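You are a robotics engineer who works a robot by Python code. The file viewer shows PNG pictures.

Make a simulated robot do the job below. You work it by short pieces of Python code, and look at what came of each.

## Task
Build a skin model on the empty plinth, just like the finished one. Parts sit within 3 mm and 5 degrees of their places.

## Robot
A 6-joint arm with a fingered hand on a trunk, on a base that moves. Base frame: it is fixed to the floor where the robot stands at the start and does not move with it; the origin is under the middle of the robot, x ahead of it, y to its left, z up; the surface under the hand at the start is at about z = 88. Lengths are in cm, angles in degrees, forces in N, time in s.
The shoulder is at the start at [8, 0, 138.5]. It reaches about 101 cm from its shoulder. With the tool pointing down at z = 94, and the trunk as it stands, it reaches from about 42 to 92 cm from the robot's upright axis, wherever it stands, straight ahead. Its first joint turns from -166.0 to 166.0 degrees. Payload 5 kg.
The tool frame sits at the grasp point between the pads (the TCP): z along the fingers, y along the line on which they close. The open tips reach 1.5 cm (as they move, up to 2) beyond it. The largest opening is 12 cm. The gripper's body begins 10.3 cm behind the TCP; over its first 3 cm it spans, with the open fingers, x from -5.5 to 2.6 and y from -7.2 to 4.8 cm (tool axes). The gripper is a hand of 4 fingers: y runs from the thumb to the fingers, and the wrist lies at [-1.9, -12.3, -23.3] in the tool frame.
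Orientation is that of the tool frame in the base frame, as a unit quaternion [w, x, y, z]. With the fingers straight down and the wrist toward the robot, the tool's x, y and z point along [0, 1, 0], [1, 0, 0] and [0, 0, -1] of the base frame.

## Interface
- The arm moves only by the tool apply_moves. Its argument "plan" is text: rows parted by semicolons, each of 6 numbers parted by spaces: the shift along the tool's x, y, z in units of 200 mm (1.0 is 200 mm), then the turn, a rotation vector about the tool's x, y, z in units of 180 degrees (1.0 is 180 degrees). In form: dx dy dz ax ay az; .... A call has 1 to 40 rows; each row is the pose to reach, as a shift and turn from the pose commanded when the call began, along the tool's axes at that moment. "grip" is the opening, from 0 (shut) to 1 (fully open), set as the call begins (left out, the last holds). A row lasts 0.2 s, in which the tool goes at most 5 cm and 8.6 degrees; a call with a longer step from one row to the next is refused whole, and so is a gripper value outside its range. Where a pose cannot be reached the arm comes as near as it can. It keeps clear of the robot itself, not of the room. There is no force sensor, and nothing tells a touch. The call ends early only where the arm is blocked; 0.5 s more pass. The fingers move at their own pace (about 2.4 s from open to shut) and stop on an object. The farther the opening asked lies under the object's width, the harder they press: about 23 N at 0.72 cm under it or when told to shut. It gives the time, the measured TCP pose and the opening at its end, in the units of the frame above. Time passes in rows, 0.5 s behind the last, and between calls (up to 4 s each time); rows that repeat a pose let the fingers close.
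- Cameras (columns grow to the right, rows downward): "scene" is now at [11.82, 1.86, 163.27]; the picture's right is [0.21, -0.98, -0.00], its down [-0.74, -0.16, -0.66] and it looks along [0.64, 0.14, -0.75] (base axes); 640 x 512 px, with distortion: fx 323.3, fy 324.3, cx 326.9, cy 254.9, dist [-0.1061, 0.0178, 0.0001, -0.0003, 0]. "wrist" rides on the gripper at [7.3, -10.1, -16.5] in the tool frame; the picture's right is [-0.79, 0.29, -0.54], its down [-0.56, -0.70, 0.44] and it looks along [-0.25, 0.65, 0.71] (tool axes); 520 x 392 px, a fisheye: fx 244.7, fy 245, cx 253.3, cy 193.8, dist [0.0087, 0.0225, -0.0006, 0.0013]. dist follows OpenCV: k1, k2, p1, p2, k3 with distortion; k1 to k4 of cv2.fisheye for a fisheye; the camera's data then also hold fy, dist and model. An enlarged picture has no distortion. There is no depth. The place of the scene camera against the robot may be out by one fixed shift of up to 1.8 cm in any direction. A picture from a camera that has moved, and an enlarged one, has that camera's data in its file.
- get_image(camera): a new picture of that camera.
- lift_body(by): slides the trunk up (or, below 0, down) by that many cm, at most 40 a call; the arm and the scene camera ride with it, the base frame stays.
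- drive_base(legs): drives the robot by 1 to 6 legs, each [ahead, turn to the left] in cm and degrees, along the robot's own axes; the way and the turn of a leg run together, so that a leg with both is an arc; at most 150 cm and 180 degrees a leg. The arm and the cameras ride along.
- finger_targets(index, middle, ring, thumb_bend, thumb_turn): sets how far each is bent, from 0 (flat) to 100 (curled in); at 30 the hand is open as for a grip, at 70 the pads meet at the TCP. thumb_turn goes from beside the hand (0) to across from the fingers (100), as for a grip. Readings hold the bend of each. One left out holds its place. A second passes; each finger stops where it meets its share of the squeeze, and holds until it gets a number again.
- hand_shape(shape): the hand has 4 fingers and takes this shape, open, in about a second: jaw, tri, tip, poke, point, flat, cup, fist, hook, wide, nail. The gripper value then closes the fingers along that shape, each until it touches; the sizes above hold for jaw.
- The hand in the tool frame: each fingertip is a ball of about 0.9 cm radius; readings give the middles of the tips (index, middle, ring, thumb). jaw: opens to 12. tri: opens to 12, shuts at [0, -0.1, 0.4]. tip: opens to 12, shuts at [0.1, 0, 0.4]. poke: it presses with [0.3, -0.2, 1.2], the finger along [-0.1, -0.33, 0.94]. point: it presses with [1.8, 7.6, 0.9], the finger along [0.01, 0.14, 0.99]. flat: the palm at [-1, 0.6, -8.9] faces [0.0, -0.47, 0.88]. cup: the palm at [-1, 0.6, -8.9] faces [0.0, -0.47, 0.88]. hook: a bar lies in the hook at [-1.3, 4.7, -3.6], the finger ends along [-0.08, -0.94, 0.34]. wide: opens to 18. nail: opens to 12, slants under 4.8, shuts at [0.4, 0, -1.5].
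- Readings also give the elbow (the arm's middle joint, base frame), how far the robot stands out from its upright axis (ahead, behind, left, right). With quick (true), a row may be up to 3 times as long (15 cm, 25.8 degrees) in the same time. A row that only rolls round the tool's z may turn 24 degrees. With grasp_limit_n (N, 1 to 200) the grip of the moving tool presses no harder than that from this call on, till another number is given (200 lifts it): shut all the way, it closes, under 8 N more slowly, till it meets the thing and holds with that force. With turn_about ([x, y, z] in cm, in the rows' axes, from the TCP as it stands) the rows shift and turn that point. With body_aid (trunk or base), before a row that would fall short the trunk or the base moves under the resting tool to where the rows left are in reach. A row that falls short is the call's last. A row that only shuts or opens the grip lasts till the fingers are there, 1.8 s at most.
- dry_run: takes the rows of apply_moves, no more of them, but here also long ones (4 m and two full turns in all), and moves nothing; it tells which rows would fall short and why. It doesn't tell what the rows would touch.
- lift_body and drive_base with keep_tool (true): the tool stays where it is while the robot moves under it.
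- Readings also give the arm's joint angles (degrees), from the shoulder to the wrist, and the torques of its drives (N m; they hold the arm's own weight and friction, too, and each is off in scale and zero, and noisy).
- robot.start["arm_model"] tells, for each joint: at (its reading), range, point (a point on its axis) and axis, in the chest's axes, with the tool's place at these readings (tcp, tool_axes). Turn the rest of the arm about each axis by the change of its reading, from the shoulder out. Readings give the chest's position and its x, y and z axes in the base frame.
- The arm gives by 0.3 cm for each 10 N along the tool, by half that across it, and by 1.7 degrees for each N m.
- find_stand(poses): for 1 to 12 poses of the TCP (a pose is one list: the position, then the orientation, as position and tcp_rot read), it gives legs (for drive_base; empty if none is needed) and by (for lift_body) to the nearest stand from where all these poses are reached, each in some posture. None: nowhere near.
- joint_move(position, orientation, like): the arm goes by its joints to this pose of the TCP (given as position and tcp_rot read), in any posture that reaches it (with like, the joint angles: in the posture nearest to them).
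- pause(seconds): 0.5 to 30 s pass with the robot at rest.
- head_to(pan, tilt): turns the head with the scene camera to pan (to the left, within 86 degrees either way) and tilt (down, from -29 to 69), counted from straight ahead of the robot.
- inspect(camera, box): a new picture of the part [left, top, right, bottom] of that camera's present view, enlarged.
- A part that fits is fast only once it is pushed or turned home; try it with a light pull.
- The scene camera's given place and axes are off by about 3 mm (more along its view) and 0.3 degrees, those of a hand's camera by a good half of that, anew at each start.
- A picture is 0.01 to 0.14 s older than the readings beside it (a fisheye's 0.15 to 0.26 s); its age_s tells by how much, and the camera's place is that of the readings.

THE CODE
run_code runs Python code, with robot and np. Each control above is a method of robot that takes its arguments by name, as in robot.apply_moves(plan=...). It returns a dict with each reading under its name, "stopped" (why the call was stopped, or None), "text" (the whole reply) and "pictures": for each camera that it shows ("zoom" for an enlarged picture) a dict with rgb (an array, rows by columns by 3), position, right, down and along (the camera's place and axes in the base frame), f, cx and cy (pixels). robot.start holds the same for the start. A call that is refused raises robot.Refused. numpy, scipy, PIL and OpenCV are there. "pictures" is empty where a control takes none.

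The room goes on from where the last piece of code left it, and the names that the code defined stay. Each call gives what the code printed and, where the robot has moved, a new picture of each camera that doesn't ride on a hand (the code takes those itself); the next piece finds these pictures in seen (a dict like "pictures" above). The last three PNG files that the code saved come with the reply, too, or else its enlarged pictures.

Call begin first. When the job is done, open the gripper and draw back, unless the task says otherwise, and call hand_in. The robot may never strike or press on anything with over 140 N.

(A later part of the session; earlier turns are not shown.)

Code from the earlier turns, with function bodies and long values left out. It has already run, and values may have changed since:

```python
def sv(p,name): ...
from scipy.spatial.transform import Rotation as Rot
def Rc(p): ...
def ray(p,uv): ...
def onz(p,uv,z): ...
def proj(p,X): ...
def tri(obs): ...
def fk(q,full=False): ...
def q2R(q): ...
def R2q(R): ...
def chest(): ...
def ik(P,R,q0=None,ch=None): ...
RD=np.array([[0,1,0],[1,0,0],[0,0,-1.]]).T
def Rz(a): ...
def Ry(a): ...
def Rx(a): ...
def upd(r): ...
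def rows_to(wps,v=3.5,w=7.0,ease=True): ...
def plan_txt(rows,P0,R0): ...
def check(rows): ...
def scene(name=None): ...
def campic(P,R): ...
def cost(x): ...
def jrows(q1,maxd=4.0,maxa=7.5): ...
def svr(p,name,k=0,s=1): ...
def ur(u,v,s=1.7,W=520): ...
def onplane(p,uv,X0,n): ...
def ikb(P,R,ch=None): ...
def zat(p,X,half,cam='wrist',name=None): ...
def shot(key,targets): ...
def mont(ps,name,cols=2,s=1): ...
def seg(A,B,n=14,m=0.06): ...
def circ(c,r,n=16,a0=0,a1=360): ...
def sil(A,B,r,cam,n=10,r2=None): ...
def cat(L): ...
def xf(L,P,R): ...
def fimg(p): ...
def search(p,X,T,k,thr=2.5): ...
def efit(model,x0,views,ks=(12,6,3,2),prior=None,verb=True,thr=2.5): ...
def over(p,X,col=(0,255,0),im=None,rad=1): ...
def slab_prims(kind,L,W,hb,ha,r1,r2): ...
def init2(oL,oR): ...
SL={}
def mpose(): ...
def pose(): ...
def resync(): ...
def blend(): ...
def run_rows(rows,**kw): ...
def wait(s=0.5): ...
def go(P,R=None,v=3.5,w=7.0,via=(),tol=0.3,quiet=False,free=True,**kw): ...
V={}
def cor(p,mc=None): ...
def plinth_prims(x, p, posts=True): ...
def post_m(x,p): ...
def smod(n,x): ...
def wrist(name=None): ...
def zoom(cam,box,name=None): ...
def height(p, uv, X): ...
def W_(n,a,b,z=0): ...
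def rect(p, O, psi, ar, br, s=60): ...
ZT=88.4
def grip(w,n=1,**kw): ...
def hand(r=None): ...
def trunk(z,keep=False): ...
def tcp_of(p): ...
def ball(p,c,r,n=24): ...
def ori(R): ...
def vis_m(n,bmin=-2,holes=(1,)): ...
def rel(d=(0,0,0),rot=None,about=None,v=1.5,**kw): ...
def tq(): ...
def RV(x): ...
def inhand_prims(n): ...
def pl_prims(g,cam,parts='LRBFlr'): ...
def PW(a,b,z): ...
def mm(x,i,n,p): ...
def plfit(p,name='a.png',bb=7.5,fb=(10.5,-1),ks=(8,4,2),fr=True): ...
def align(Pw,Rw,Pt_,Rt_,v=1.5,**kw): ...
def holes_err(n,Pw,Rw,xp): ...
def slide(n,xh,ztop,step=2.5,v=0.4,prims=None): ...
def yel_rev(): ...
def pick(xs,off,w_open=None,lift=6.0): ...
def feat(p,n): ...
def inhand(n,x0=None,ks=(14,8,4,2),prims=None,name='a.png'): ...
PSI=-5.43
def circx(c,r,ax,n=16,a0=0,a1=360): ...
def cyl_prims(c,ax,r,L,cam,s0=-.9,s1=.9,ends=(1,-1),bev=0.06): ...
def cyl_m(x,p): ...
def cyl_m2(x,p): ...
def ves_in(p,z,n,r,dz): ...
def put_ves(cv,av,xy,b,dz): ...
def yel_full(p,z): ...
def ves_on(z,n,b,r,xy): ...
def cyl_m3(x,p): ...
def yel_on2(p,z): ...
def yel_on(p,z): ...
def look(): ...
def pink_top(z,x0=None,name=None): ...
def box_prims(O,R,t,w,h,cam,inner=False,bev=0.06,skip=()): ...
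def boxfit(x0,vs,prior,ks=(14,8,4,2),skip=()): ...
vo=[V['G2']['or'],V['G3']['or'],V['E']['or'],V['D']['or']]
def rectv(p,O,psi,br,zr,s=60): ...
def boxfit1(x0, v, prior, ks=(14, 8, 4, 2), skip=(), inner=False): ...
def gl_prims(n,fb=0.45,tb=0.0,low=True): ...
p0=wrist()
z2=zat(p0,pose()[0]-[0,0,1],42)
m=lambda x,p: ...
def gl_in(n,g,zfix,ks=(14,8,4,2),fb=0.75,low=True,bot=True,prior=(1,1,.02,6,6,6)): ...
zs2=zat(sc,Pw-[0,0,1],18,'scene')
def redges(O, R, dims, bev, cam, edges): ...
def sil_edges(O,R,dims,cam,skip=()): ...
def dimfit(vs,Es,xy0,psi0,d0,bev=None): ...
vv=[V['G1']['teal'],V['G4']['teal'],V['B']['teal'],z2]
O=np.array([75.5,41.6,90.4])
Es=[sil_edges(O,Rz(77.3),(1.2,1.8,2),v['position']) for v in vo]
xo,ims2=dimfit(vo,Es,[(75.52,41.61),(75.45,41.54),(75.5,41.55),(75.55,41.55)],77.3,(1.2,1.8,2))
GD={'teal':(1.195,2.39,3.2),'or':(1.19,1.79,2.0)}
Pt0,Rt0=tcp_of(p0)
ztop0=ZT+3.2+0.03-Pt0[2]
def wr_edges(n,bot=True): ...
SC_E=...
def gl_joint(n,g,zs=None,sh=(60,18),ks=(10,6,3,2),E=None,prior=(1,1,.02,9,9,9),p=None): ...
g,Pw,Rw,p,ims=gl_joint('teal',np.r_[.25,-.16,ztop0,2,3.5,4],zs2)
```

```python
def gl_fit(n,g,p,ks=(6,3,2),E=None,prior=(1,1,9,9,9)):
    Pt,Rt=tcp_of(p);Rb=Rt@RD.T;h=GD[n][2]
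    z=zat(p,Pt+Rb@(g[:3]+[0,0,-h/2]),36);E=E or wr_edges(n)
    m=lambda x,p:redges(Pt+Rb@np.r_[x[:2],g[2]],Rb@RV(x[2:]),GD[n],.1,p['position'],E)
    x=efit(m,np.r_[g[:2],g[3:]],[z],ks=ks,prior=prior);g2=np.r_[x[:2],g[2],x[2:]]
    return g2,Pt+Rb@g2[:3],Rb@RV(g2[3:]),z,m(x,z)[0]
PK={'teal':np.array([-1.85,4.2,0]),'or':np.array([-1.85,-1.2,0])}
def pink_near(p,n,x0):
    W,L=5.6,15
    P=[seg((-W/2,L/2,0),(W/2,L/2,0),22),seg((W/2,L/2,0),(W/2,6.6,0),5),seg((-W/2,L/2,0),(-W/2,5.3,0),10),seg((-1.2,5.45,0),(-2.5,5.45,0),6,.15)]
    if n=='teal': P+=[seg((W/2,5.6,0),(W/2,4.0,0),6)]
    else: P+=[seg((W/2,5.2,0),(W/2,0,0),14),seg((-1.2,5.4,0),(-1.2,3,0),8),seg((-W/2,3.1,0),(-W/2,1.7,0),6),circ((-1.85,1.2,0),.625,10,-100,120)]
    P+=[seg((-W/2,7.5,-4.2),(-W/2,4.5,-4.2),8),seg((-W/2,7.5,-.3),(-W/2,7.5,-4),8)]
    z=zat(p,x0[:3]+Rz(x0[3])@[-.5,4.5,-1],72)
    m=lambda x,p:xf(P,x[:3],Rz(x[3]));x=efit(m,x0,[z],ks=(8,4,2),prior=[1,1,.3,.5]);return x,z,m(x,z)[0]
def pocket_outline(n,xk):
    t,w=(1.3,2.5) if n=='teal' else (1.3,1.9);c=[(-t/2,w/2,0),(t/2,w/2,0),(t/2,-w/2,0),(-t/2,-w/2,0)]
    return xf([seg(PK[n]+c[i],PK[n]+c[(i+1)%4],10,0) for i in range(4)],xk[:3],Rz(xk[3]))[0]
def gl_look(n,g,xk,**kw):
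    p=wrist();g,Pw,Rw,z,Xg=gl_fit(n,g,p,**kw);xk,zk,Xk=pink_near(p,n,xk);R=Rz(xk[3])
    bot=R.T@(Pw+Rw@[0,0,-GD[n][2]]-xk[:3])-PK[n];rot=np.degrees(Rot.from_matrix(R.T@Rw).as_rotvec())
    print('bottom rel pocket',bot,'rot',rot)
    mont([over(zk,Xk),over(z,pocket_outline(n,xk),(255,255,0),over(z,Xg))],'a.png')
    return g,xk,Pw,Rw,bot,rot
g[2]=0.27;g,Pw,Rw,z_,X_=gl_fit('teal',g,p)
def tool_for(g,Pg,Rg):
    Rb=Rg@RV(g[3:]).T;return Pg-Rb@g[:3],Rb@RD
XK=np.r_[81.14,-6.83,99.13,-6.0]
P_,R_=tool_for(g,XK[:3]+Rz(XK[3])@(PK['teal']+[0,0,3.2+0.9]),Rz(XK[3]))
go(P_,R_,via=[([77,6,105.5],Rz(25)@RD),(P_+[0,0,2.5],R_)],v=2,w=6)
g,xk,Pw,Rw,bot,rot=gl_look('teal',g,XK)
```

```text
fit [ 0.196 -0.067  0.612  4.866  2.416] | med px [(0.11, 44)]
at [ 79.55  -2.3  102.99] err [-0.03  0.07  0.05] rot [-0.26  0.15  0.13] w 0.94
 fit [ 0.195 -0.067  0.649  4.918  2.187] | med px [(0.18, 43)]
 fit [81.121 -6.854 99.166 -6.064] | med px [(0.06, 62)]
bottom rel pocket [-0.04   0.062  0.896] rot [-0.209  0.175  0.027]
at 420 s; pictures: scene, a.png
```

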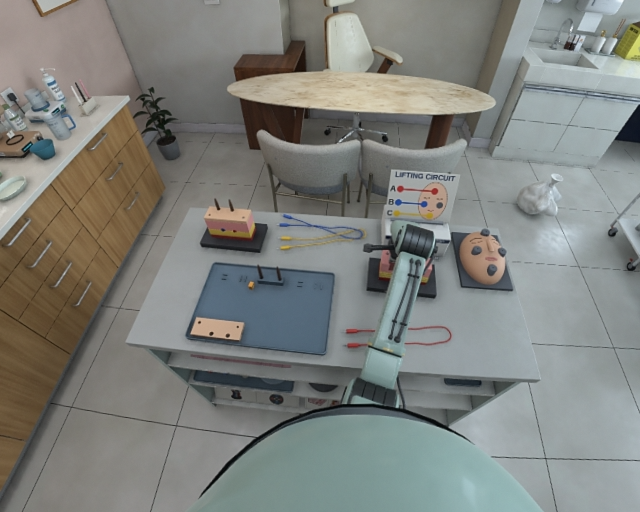

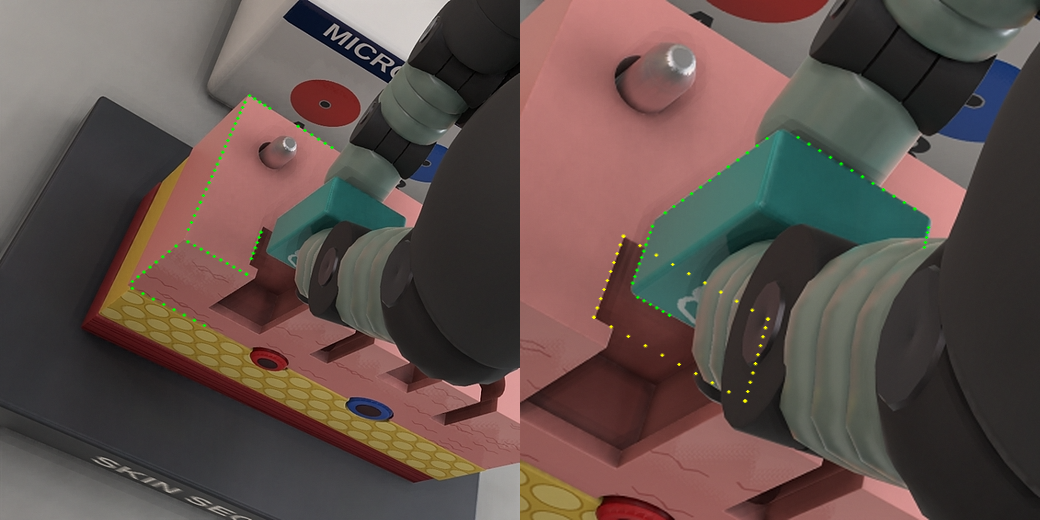

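```python
rel(Rz(xk[3])@[-bot[0],-bot[1],0.25-bot[2]],v=0.3)
g,xk,Pw,Rw,bot,rot=gl_look('teal',g,xk)
rel(Rz(xk[3])@[-bot[0],-bot[1],0],v=0.3,quiet=True);tq()
rel([0,0,-0.55],v=0.08,free=False);tq();hand()
g1,xk,Pw,Rw,bot,rot=gl_look('teal',g,xk,E=wr_edges('teal')[:3])
```

```text
at [ 79.62  -2.5  102.37] err [ 0.01 -0.08  0.06] rot [-0.21  0.12  0.1 ] w 0.94
 fit [ 0.195 -0.067  0.736  4.882  2.325] | med px [(0.2, 45)]
 fit [81.145 -6.845 99.184 -5.96 ] | med px [(0.09, 54)]
bottom rel pocket [0.012 0.    0.339] rot [-0.103  0.067  0.168]
torques [0.08, 14.84, 0.27, 11.14, 0.78, 1.38, -0.48]
at [ 79.61  -2.56 101.86] err [ 0.01 -0.11  0.08] rot [-0.14  0.08  0.07] w 0.94
torques [0.5, 15.22, 0.39, 11.13, 0.77, 1.33, -0.42]
tip w 0.94 tips [[0.2, 1.29, 0.36], [-1.18, -0.31, -6.9], [-3.36, -0.53, -7.68], [0.0, -1.23, 0.37]] bend [67.0, 100.0, 100.0, 67.0, 100.0]
 fit [ 0.194 -0.066  1.007  5.125  2.519] | med px [(0.14, 29)]
 fit [81.166 -6.891 99.096 -6.003] | med px [(0.11, 57)]
bottom rel pocket [-0.04  -0.031 -0.285] rot [0.187 0.356 0.33 ]
at 425 s; pictures: scene, a.png
```

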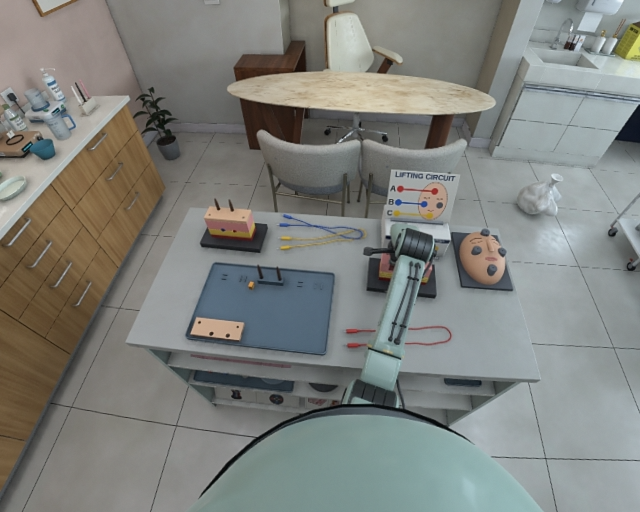

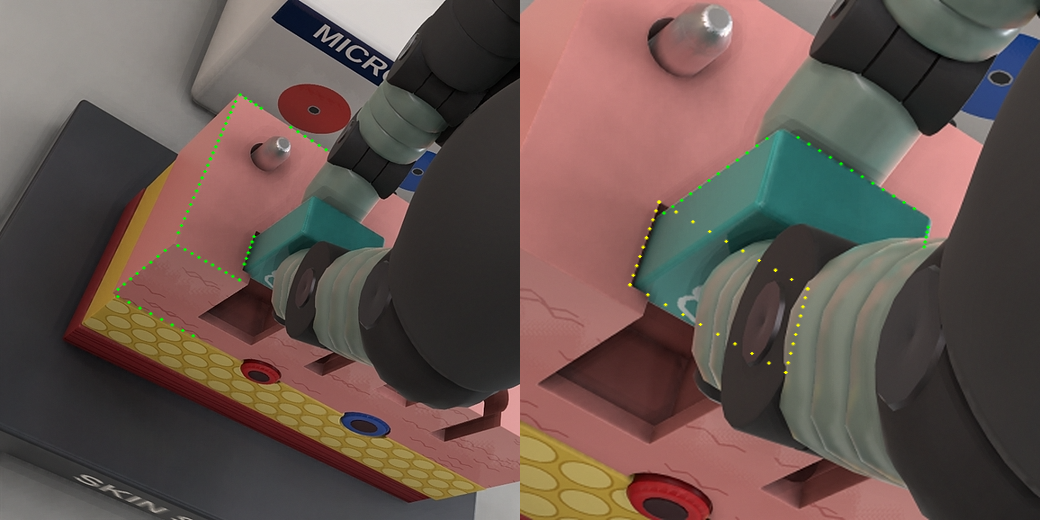

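```python
for s in (0.45,0.55):
    rel([0,0,-s],v=0.1,free=False);tq()
    g1,xk,Pw,Rw,bot,rot=gl_look('teal',g,xk,E=wr_edges('teal',False))
    if np.abs(g1[:2]-g[:2]).max()>0.08: print('shifted');break
```

```text
at [ 79.6   -2.54 101.36] err [-0.   -0.09  0.03] rot [-0.14  0.08  0.07] w 0.94
torques [0.26, 15.37, 0.07, 11.12, 0.86, 1.35, -0.47]
 fit [ 0.194 -0.061  0.356  5.289  2.163] | med px [(0.16, 29)]
 fit [81.171 -6.775 99.142 -5.927] | med px [(0.13, 56)]
bottom rel pocket [-0.021 -0.076 -0.646] rot [-0.54   0.574 -0.116]
at [ 79.56  -2.46 101.  ] err [-0.04 -0.01  0.22] rot [-0.14  0.08  0.07] w 0.94
torques [0.05, 15.51, 0.46, 11.25, 0.87, 1.36, -0.45]
 fit [ 0.184 -0.05   0.308  3.662  2.086] | med px [(0.08, 28)]
 fit [81.049 -6.858 99.192 -5.909] | med px [(0.11, 53)]
bottom rel pocket [ 0.057 -0.038 -1.235] rot [-0.578 -1.048 -0.271]
at 429 s; pictures: scene, a.png
```

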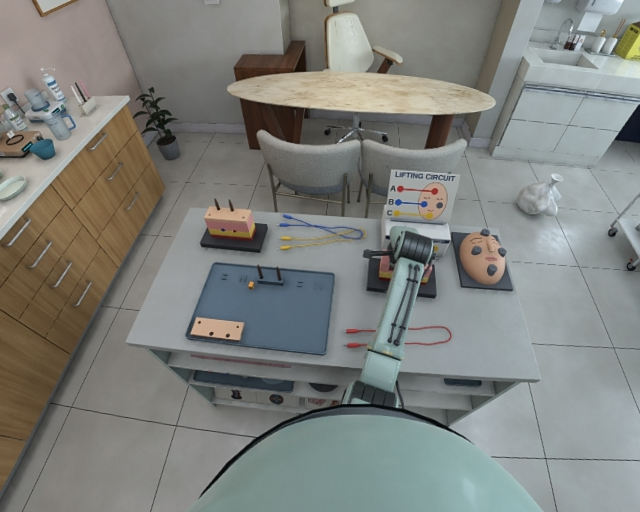

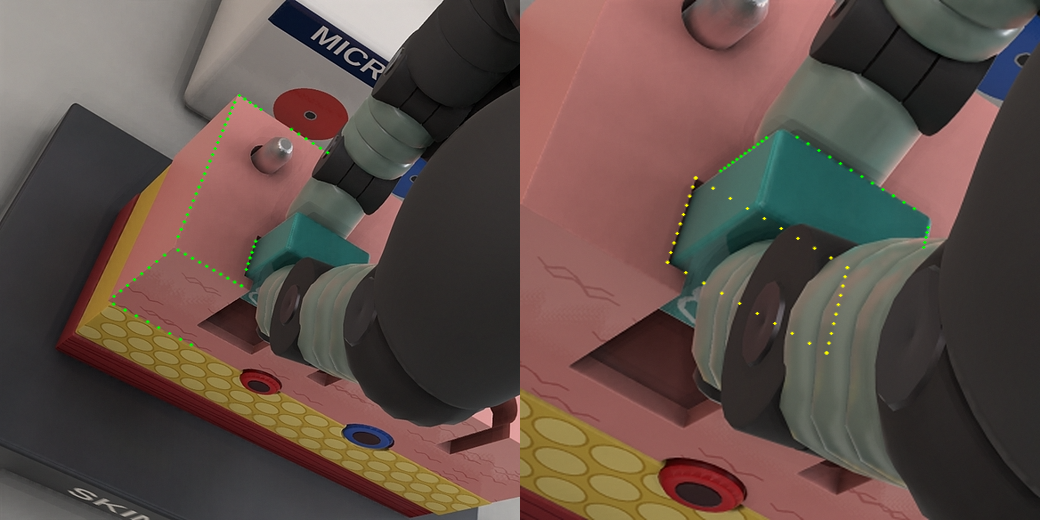

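```python
grip(2.2);hand()
rel([0,0,3.5],v=0.8)
go(PW(-7,-3,13.5),Rz(PSI)@RD)
p=wrist();ST2=zat(p,PW(0,0,6),75);xk,Xk=pink_top(ST2)
mont([zat(p,PW(-2,4.2,7.5),35),rectv(ST2,xk[:3]+Rz(xk[3])@[-2.45,0,0],xk[3],(0,8),(-6,2),65)],'a.png')
```

```text
tip w 1.97 tips [[0.24, 2.05, 0.53], [-1.1, -0.41, -5.56], [-3.3, -0.81, -6.59], [-0.03, -2.17, 0.46]] bend [62.0, 93.0, 95.0, 63.0, 100.0]
at [ 79.64  -2.54 104.37] err [ 0.04 -0.09  0.09] rot [-0.23 -0.    0.14] w 1.97
at [ 73.78  -9.14 104.08] err [-0.09  0.02  0.01] rot [-0.01 -0.16  0.16] w 1.97
 fit [81.021 -6.765 99.2   -6.029] | med px [(0.11, 76)]
at 434 s; pictures: scene, a.png
```

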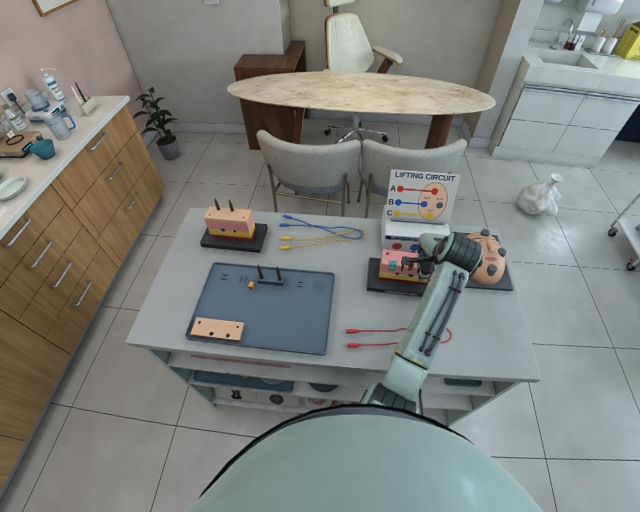

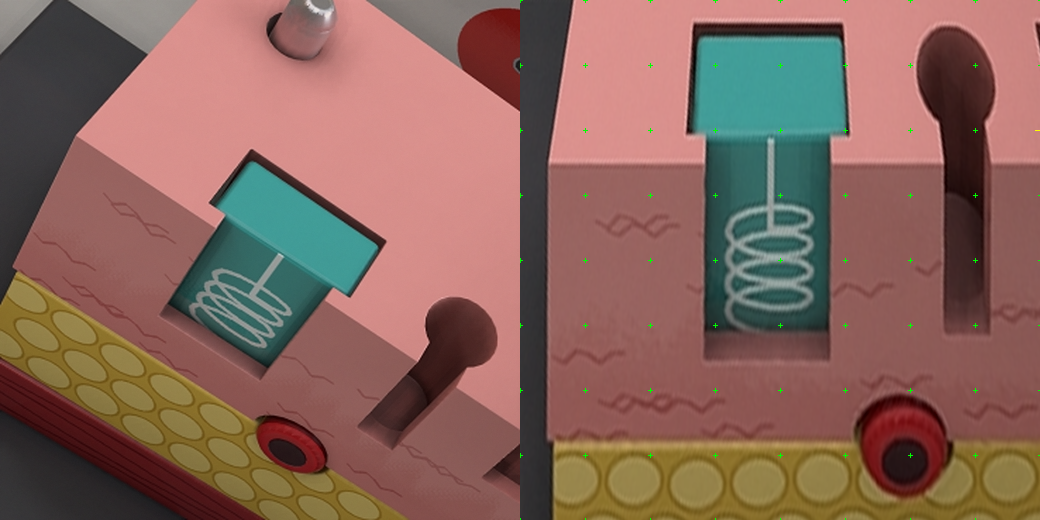

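```python
XO=np.array([75.52,41.55,90.4,77.2]);LEAN=-22
Rg=Rz(XO[3])@Rx(LEAN)@RD;print(Rg[:,2])
c_,C_=chest()
for P,R in ((XO[:3],Rg),(XO[:3]+[-1,0,9],Rg),(PW(-1.85,-1.2,10.5),Rz(-6)@Rx(LEAN)@RD),(PW(-1.85,-1.2,14),Rz(-6)@Rx(LEAN)@RD)):
    q,e,pts=ikb(np.array(P),R);print(q.round(0),round(e,2))
grip(2.5)
go(XO[:3]+[-0.6,0.15,9],Rg,via=[([72,15,104],Rz(35)@Rx(-10)@RD)],v=2.5)
go(XO[:3]+[-0.6,0.15,4],Rg,v=1.2)
p=wrist();z1=zat(p,XO[:3]+[0,0,1.5],70);sc=scene();mont([z1,zat(sc,XO[:3]+[0,-1,5],35,'scene')],'a.png')
```

```text
[ 0.365 -0.083 -0.927]
[-23.  21.   0.  72.  24. -57. -71.] 0.0
[-23.  20.   0.  88.  21. -71. -64.] 0.0
[ 12.  22.   0.  88. -13. -70. -15.] 0.0
[ 12.  23.   0.  92. -13. -75. -17.] 0.0
at [74.9  41.75 99.36] err [-0.02  0.05 -0.04] rot [ 0.18  0.04 -0.16] w 2.23
at [75.11 41.7  94.35] err [ 0.19  0.   -0.05] rot [ 0.18  0.04 -0.16] w 2.23
at 443 s; pictures: scene, a.png
```

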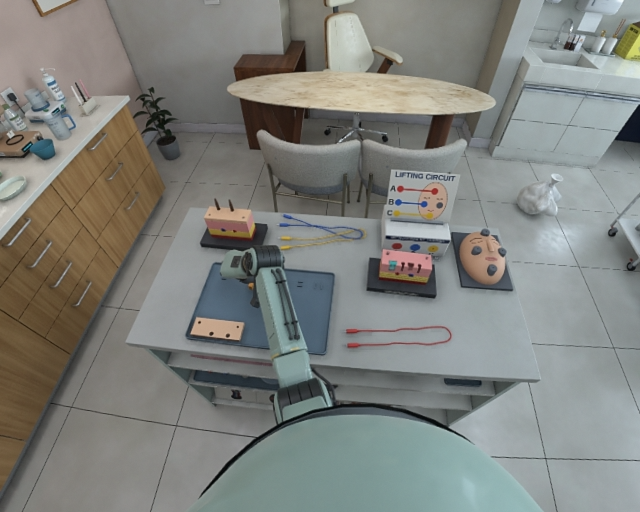

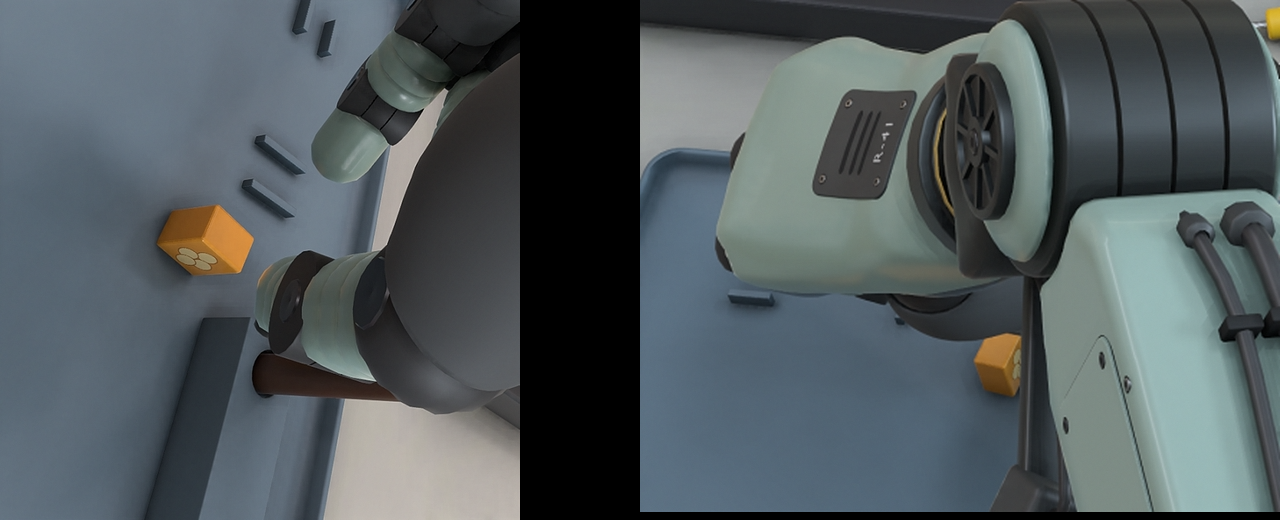

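```python
def gl_tray(n,p,x0,E=None):
    z=zat(p,x0[:3]-[0,0,1],36);E=E or sil_edges(x0[:3],Rz(x0[3]),GD[n],z['position'])
    m=lambda x,p:redges(np.r_[x[:2],x0[2]],Rz(x[2]),GD[n],.1,p['position'],E)
    x=efit(m,np.r_[x0[:2],x0[3]],[z],ks=(14,8,4,2),prior=[1,1,1]);return np.r_[x[:2],x0[2],x[2]],over(z,m(x,z)[0])
xo,im0=gl_tray('or',p,XO)
Pt,Rt=tcp_of(p);tgt=xo[:3]+[0,0,-0.55]-Rt@[0.05,0,0.43];d=tgt-Pt;print(d,Pt,ori(Rt))
rel(d+[-0.3,0.07,1.8],v=0.6);rel([0.3,-0.07,-1.8],v=0.3,free=False);hand()
p0=wrist();xo2,im1=gl_tray('or',p0,xo,E=[(0,1,0,.1,.9,10,'s'),(2,1,1,.1,.9,10,'s'),(1,1,1,.1,.9,10,'s'),(0,0,1,.3,.9,8,'s'),(1,0,0,.7,1,4,'s')])
Pt,Rt=tcp_of(p0);Rb=Rt@RD.T
g0=np.r_[Rb.T@(xo2[:3]-Pt),np.degrees(Rot.from_matrix(Rb.T@Rz(xo2[3])).as_rotvec())];print('in tool frame before closing',g0)
grip(0,n=4,grasp_limit_n=10);hand()
p1=wrist();z3=zat(p1,xo2[:3]-[0,0,1],36)
mont([im0,im1,z3],'a.png',3,0.85)
```

```text
fit [75.361 41.484 77.504] | med px [(0.29, 60)]
[ 0.338 -0.218 -4.141] [74.913 41.727 94.408] [-21.78  -0.08  76.95]
at [75.05 41.61 92.01] err [ 0.05  0.06 -0.04] rot [ 0.15  0.03 -0.13] w 2.23
at [75.27 41.47 90.29] err [-0.04 -0.02  0.05] rot [ 0.12  0.02 -0.1 ] w 2.23
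tip w 2.23 tips [[0.12, 2.12, 0.49], [-1.1, -0.41, -5.56], [-3.3, -0.81, -6.59], [0.08, -2.36, 0.38]] bend [60.0, 93.0, 95.0, 63.0, 100.0]
 fit [75.55  41.589 76.096] | med px [(0.43, 42)]
in tool frame before closing [ 0.042 -0.252 -0.039 21.861  0.337 -0.861]
tip w 0.7 tips [[0.2, 1.15, 0.45], [-1.12, -0.31, -6.86], [-3.27, -0.63, -7.76], [0.1, -1.43, 0.34]] bend [67.0, 100.0, 100.0, 67.0, 100.0]
at 450 s; pictures: scene, a.png
```

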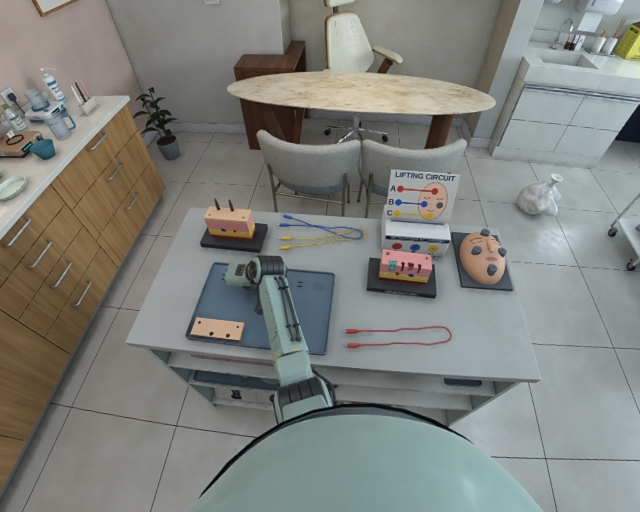

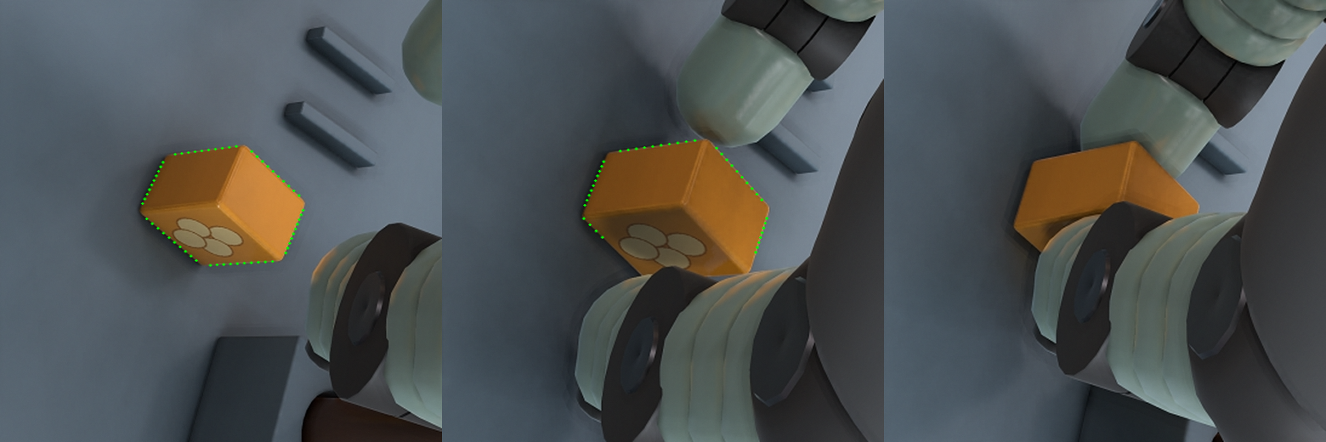

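```python
rel([0,0,0.9],v=0.3,quiet=True);rel([-1.2,0.3,3.5],v=0.8);rel([-0.5,0,6],v=1.2);hand()
p=wrist();g=g0.copy();g[0]=-0.05
g,Pw,Rw,z_,X_=gl_fit('or',g,p,ks=(16,10,6,3,2));im0=over(z_,X_)
go([75,14,101],Rz(80)@Rx(-6)@RD,v=2,w=6)
p=wrist();g,Pw,Rw,z_,X_=gl_fit('or',g,p)
sc=scene();zs2=zat(sc,Pw-[0,1.1,1],18,'scene')
Pt,Rt=tcp_of(p)
mont([im0,over(zs2,box_prims(Pw+Rc(zs2)[:,:2]@[1.134,.447],Rw,*GD['or'],zs2['position'],True)[0])],'a.png')
```

```text
at [74.18 41.88 94.75] err [0.07 0.07 0.09] rot [ 0.09  0.02 -0.08] w 0.57
at [ 73.67  41.9  100.74] err [0.05 0.08 0.06] rot [ 0.07  0.02 -0.06] w 0.56
tip w 0.56 tips [[0.2, 1.15, 0.45], [-1.12, -0.31, -6.86], [-3.33, -0.52, -7.72], [0.03, -1.36, 0.42]] bend [67.0, 100.0, 100.0, 68.0, 100.0]
 fit [ 0.031 -0.244 21.651  2.209  2.283] | med px [(0.18, 42)]
at [ 75.02  14.03 100.98] err [ 0.02  0.03 -0.02] rot [-0.26  0.15 -0.12] w 0.56
 fit [ 0.023 -0.238 21.638  2.262  1.691] | med px [(0.11, 40)]
at 460 s; pictures: scene, a.png
```

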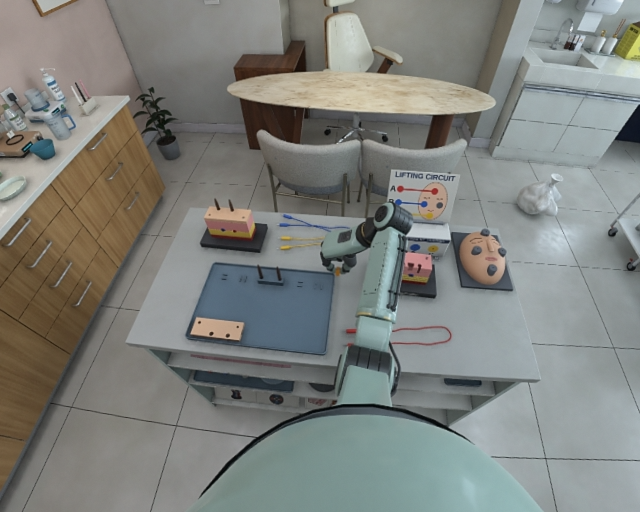

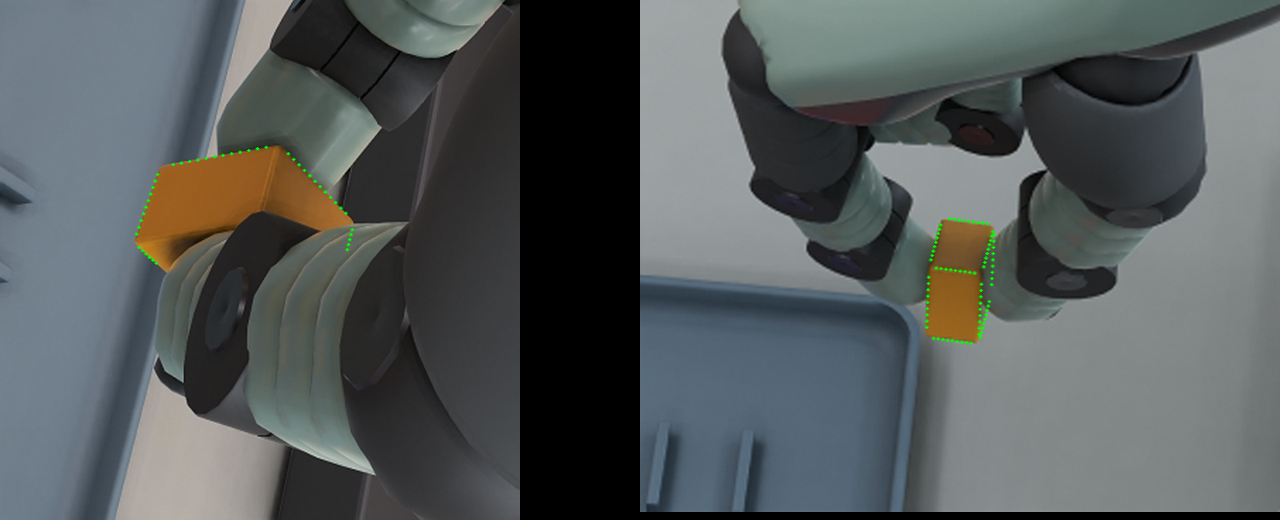

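```python
EO=[(2,1,1,.08,.92,12,'s'),(1,1,1,.08,.92,12,'s'),(0,1,0,.05,.95,10,'s'),(1,0,0,.72,.98,6,'s')]
def pink_near(p,n,x0):
    W,L=5.6,15
    P=[seg((-W/2,L/2,0),(W/2,L/2,0),22),seg((W/2,L/2,0),(W/2,6.6,0),5),seg((-W/2,L/2,0),(-W/2,5.3,0),10),seg((-1.2,5.45,0),(-2.5,5.45,0),6,.15)]
    P+=[seg((W/2,4.2,0),(W/2,0,0),14),seg((-1.2,5.4,0),(-1.2,3,0),8),seg((-W/2,3.1,0),(-W/2,1.7,0),6),circ((-1.85,1.2,0),.625,12,-100,120)]
    P+=[seg((-W/2,7.5,-4.2),(-W/2,4.5,-4.2),8),seg((-W/2,7.5,-.3),(-W/2,7.5,-4),8)]
    z=zat(p,x0[:3]+Rz(x0[3])@[-.5,3.5,-1],80)
    m=lambda x,p:xf(P,x[:3],Rz(x[3]));x=efit(m,x0,[z],ks=(8,4,2),prior=[1,1,.3,.5]);return x,z,m(x,z)[0]
XK=np.r_[81.12,-6.83,99.16,-6.0]
P_,R_=tool_for(g,XK[:3]+Rz(XK[3])@(PK['or']+[0,0,2.0+0.9]),Rz(XK[3]))
go(P_,R_,via=[([76,6,105],Rz(25)@Rx(-15)@RD),(P_+[0,0,2.5],R_)],v=2,w=6)
g,xk,Pw,Rw,bot,rot=gl_look('or',g,XK,E=EO)
```

```text
at [ 79.11  -7.58 102.13] err [-0.05  0.01  0.12] rot [0.04 0.04 0.27] w 0.75
 fit [ 0.013 -0.27  22.097  2.495  2.875] | med px [(0.16, 40)]
 fit [81.099 -6.789 99.19  -6.054] | med px [(0.11, 97)]
bottom rel pocket [-0.08   0.057  1.007] rot [0.66  0.508 1.437]
at 465 s; pictures: scene, a.png
```

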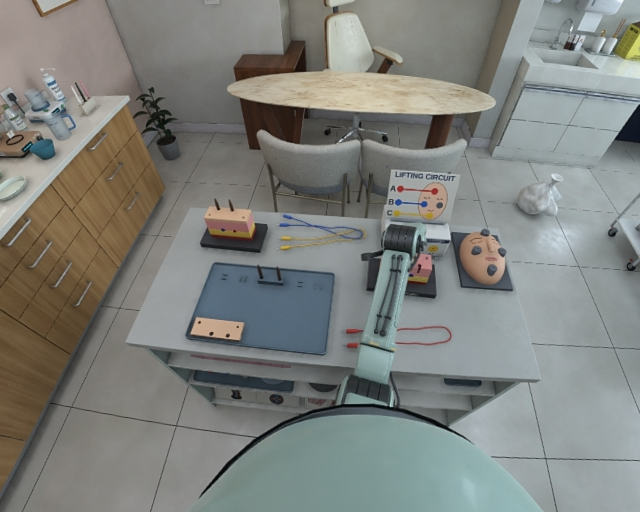

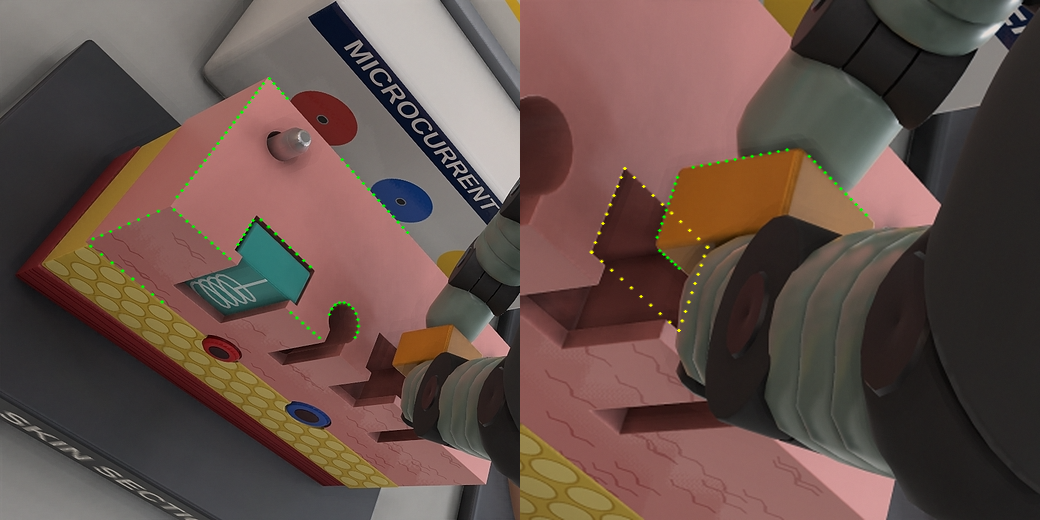

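```python
def gl_corr(n,xk,Pw,Rw,hz,v=0.3,k=1.0):
    R=Rz(xk[3]);B=Pw+Rw@[0,0,-GD[n][2]];T=xk[:3]+R@(PK[n]+[0,0,hz]);Q=RV(k*np.degrees(Rot.from_matrix(R@Rw.T).as_rotvec()))
    Pc,_=tcp_of(wrist());rel(T-B+(Q-np.eye(3))@(Pc-B),rot=Q,v=v)
gl_corr('or',xk,Pw,Rw,0.3,k=0.8)
g,xk,Pw,Rw,bot,rot=gl_look('or',g,xk,E=EO)
rel(Rz(xk[3])@[-bot[0],-bot[1],0],v=0.3,quiet=True);tq()
rel([0,0,-(bot[2]+0.2)],v=0.07,free=False);tq();hand()
g1,xk,Pw,Rw,bot,rot=gl_look('or',g,xk,E=EO[:2]+EO[3:])
```

```text
at [ 79.28  -7.65 101.32] err [ 0.06 -0.01 -0.  ] rot [ 0.16 -0.13 -0.11] w 0.75
 fit [ 0.012 -0.272 22.245  2.519  2.956] | med px [(0.1, 40)]
 fit [81.159 -6.896 99.127 -6.398] | med px [(0.09, 98)]
bottom rel pocket [ 0.039 -0.018  0.289] rot [ 0.274 -0.147  0.441]
torques [0.0, 15.97, 0.7, 11.37, 0.28, 1.36, -0.42]
at [ 79.33  -7.6  100.84] err [0.12 0.02 0.01] rot [ 0.17 -0.13 -0.05] w 0.79
torques [0.04, 15.09, 0.28, 11.18, 0.34, 1.28, -0.4]
tip w 0.79 tips [[0.2, 1.15, 0.45], [-1.12, -0.31, -6.86], [-3.33, -0.52, -7.72], [0.08, -1.42, 0.34]] bend [67.0, 100.0, 100.0, 67.0, 100.0]
 fit [ 0.024 -0.252 23.6    2.943  2.68 ] | med px [(0.14, 30)]
 fit [81.106 -6.873 99.103 -5.96 ] | med px [(0.08, 99)]
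bottom rel pocket [ 0.058  0.086 -0.159] rot [ 1.677  0.227 -0.331]
at 470 s; pictures: scene, a.png
```

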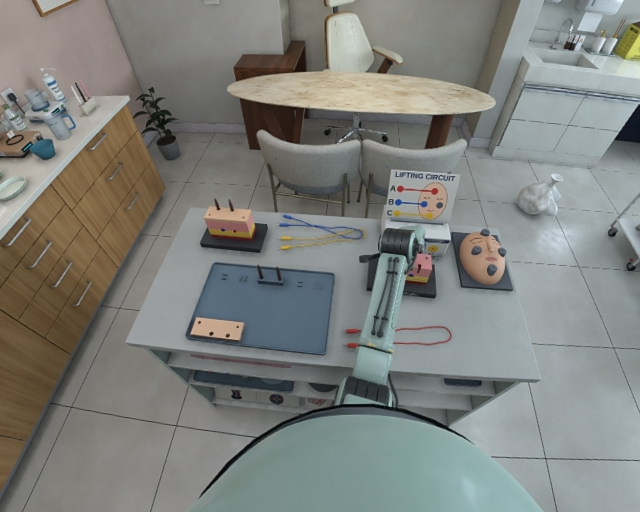

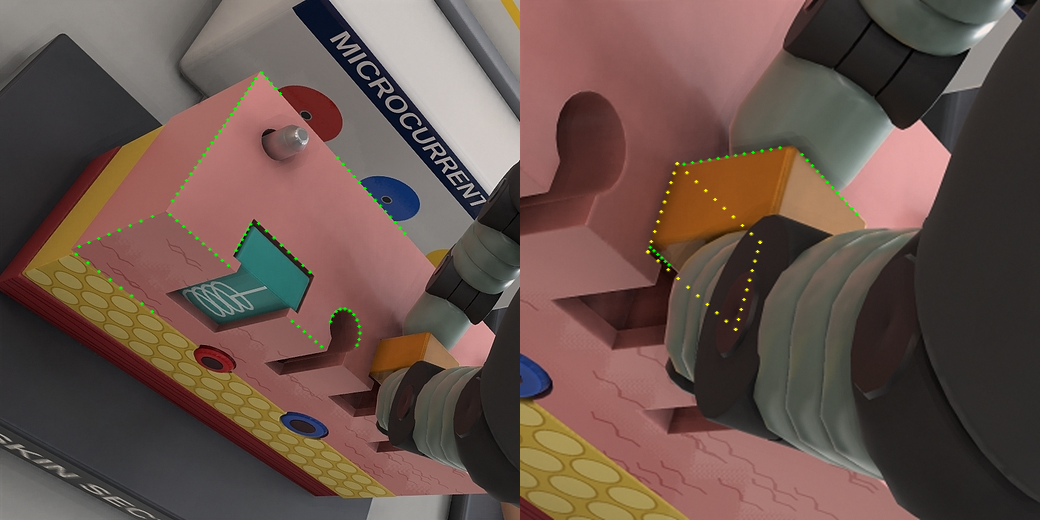

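```python
rel([0,0,0.2],v=0.1,free=False,quiet=True)
g2,xk,Pw,Rw,bot,rot=gl_look('or',g1,xk,E=EO)
rel(Rz(xk[3])@[-0.04,-0.08,0],v=0.1,free=False,quiet=True)
rel([0,0,-0.35],v=0.07,free=False);tq();hand()
g3,xk,Pw,Rw,bot,rot=gl_look('or',g2,xk,E=EO[:2]+EO[3:])
p=wrist();zat(p,Pw+[0,0,-1.5],22,name='b.png')
```

```text
fit [ 0.006 -0.262 22.119  2.427  2.455] | med px [(0.23, 40)]
 fit [81.173 -6.873 99.146 -5.988] | med px [(0.11, 98)]
bottom rel pocket [0.058 0.033 0.025] rot [ 0.191 -0.37  -0.474]
at [ 79.28  -7.82 100.8 ] err [ 0.12 -0.12  0.12] rot [ 0.09 -0.21 -0.03] w 0.65
torques [0.02, 14.36, 0.55, 11.0, 0.19, 1.29, -0.43]
tip w 0.65 tips [[0.2, 1.15, 0.45], [-1.12, -0.31, -6.86], [-3.33, -0.52, -7.72], [0.02, -1.34, 0.35]] bend [67.0, 100.0, 100.0, 68.0, 100.0]
 fit [ 0.002 -0.262 23.614  1.86   3.17 ] | med px [(0.13, 26)]
 fit [81.038 -6.944 99.108 -6.065] | med px [(0.08, 99)]
bottom rel pocket [-0.001 -0.005 -0.273] rot [ 1.602 -0.669  0.301]
at 474 s; pictures: scene, a.png, b.png
```

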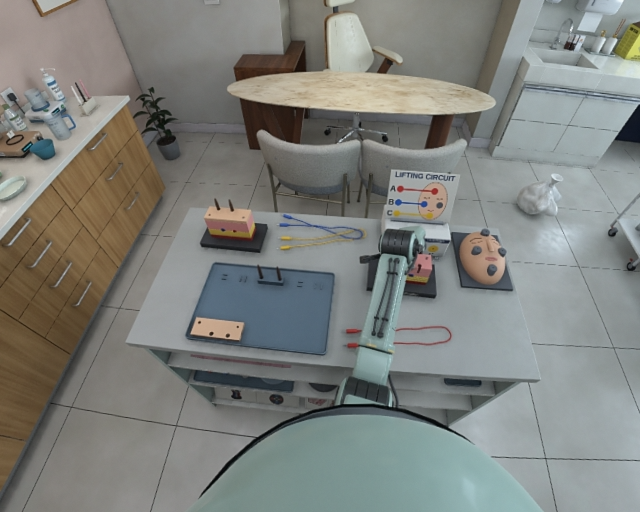

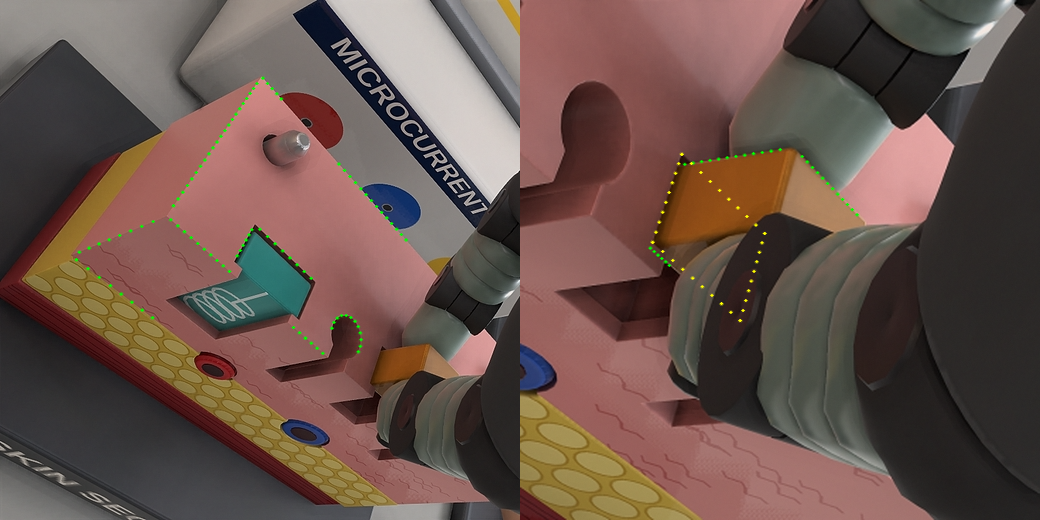

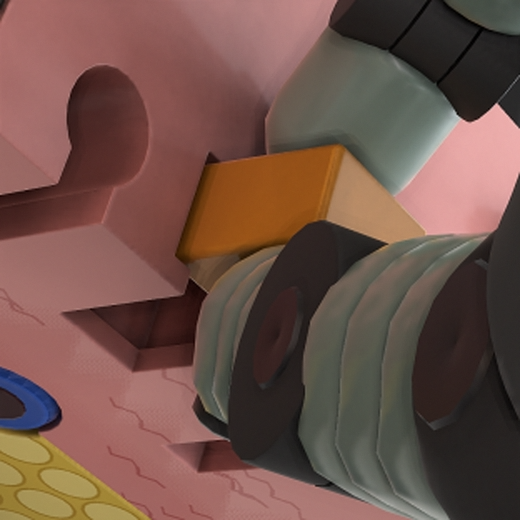

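```python
rel([0,0,-0.22],v=0.07,free=False);tq()
g3,xk,Pw,Rw,bot,rot=gl_look('or',g2,xk,E=EO[:2])
grip(2.2);hand()
p=wrist();z0=zat(p,Pw+[0,0,-1.5],36)
rel([0,0,3.5],v=0.8)
go(PW(-7,-6,13.5),Rz(PSI)@RD)
p=wrist();ST2=zat(p,PW(0,0,6),75);xk,Xk=pink_top(ST2)
mont([z0,zat(p,PW(-2,-1.2,7.5),35)],'a.png');sv(ST2,'b.png')
```

```text
at [ 79.29  -7.81 100.77] err [ 0.13 -0.11  0.31] rot [ 0.   -0.28 -0.02] w 0.66
torques [-0.04, 13.7, 0.7, 9.75, 0.47, 1.0, -0.47]
 fit [-0.004 -0.259 22.739  1.401  2.503] | med px [(0.15, 24)]
 fit [81.088 -6.785 99.085 -5.929] | med px [(0.07, 99)]
bottom rel pocket [ 0.027 -0.033 -0.3  ] rot [ 0.681 -1.443 -0.284]
tip w 2.37 tips [[0.16, 2.39, 0.54], [-1.09, -0.5, -5.57], [-3.3, -0.76, -6.58], [0.05, -2.14, 0.37]] bend [59.0, 93.0, 95.0, 62.0, 100.0]
at [ 79.13  -7.67 104.08] err [-0.03  0.03  0.12] rot [ 0.1  -0.19  0.05] w 2.12
at [ 73.62 -12.19 104.1 ] err [ 0.04 -0.04  0.03] rot [ 0.    0.   -0.08] w 2.12
 fit [81.098 -6.933 99.201 -6.136] | med px [(0.1, 77)]
at 482 s; pictures: scene, a.png, b.png
```

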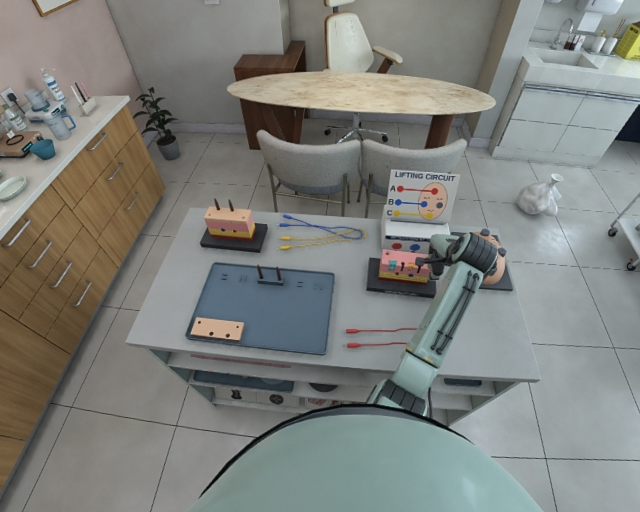

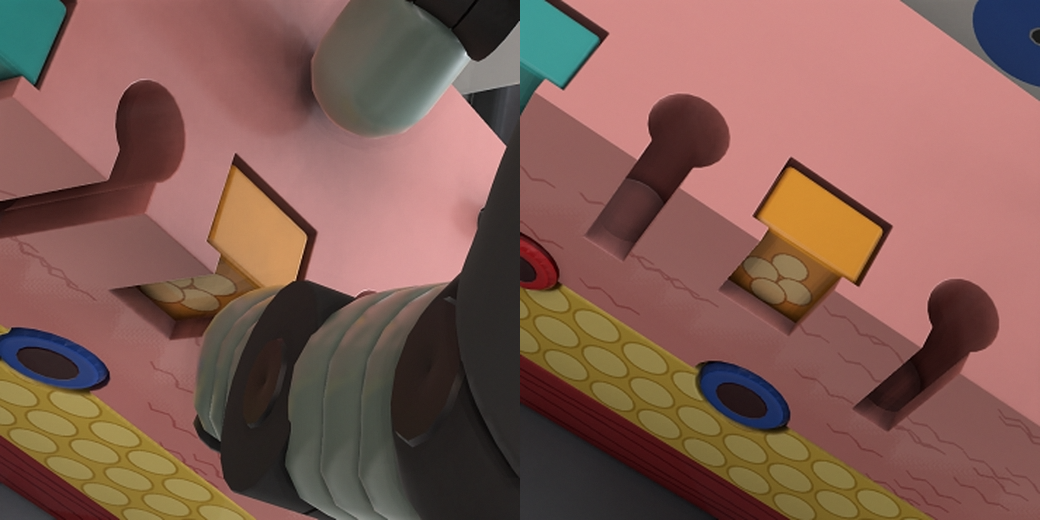

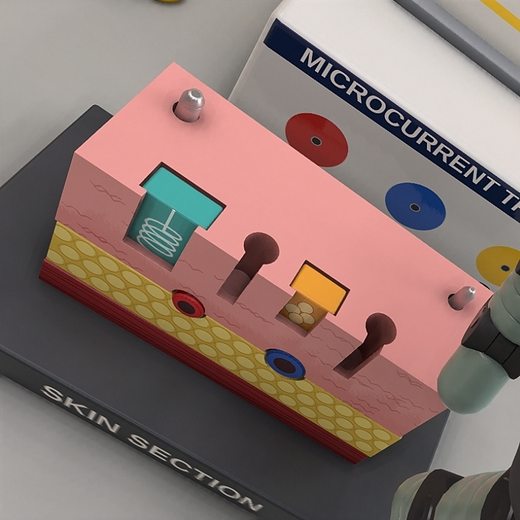

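```python
upd(robot.hand_shape(shape='tri'));grip(6.2,grasp_limit_n=200)
x=SL['tan'];Rg=Rz(x[3])@RD
go(W_('tan',2.0,-6,9),Rg,via=[([68,20,104],Rg)],v=3)
p=wrist();z1=zat(p,W_('tan',0,0,0),100)
m=lambda x,p:xf(slab_prims('tan',15,5.6,6,1.2,.46,.36)+[circ((-1.85,1.2,0),.65),circ((-1.85,-3.8,0),.65)],x[:3],Rz(x[3]))
xt=efit(m,x,[z1],ks=(10,6,3,2),prior=[1,1,.3,2]);print(x)
mont([rect(z1,np.r_[xt[:2],89.15],xt[3],(-6,4),(-9,11),50),rect(V['D']['tan'],np.r_[x[:2],89.15],x[3],(-6,4),(-9,11),50)],'a.png',1)
```

```text
at [61.75 42.76 98.54] err [ 0.02 -0.06 -0.14] rot [-0.33 -0.15  0.22] w 6.21
 fit [60.127 49.116 89.586 -3.499] | med px [(0.09, 128)]
[60.077 48.92  89.679 -3.3  ]
at 491 s; pictures: scene, a.png
```

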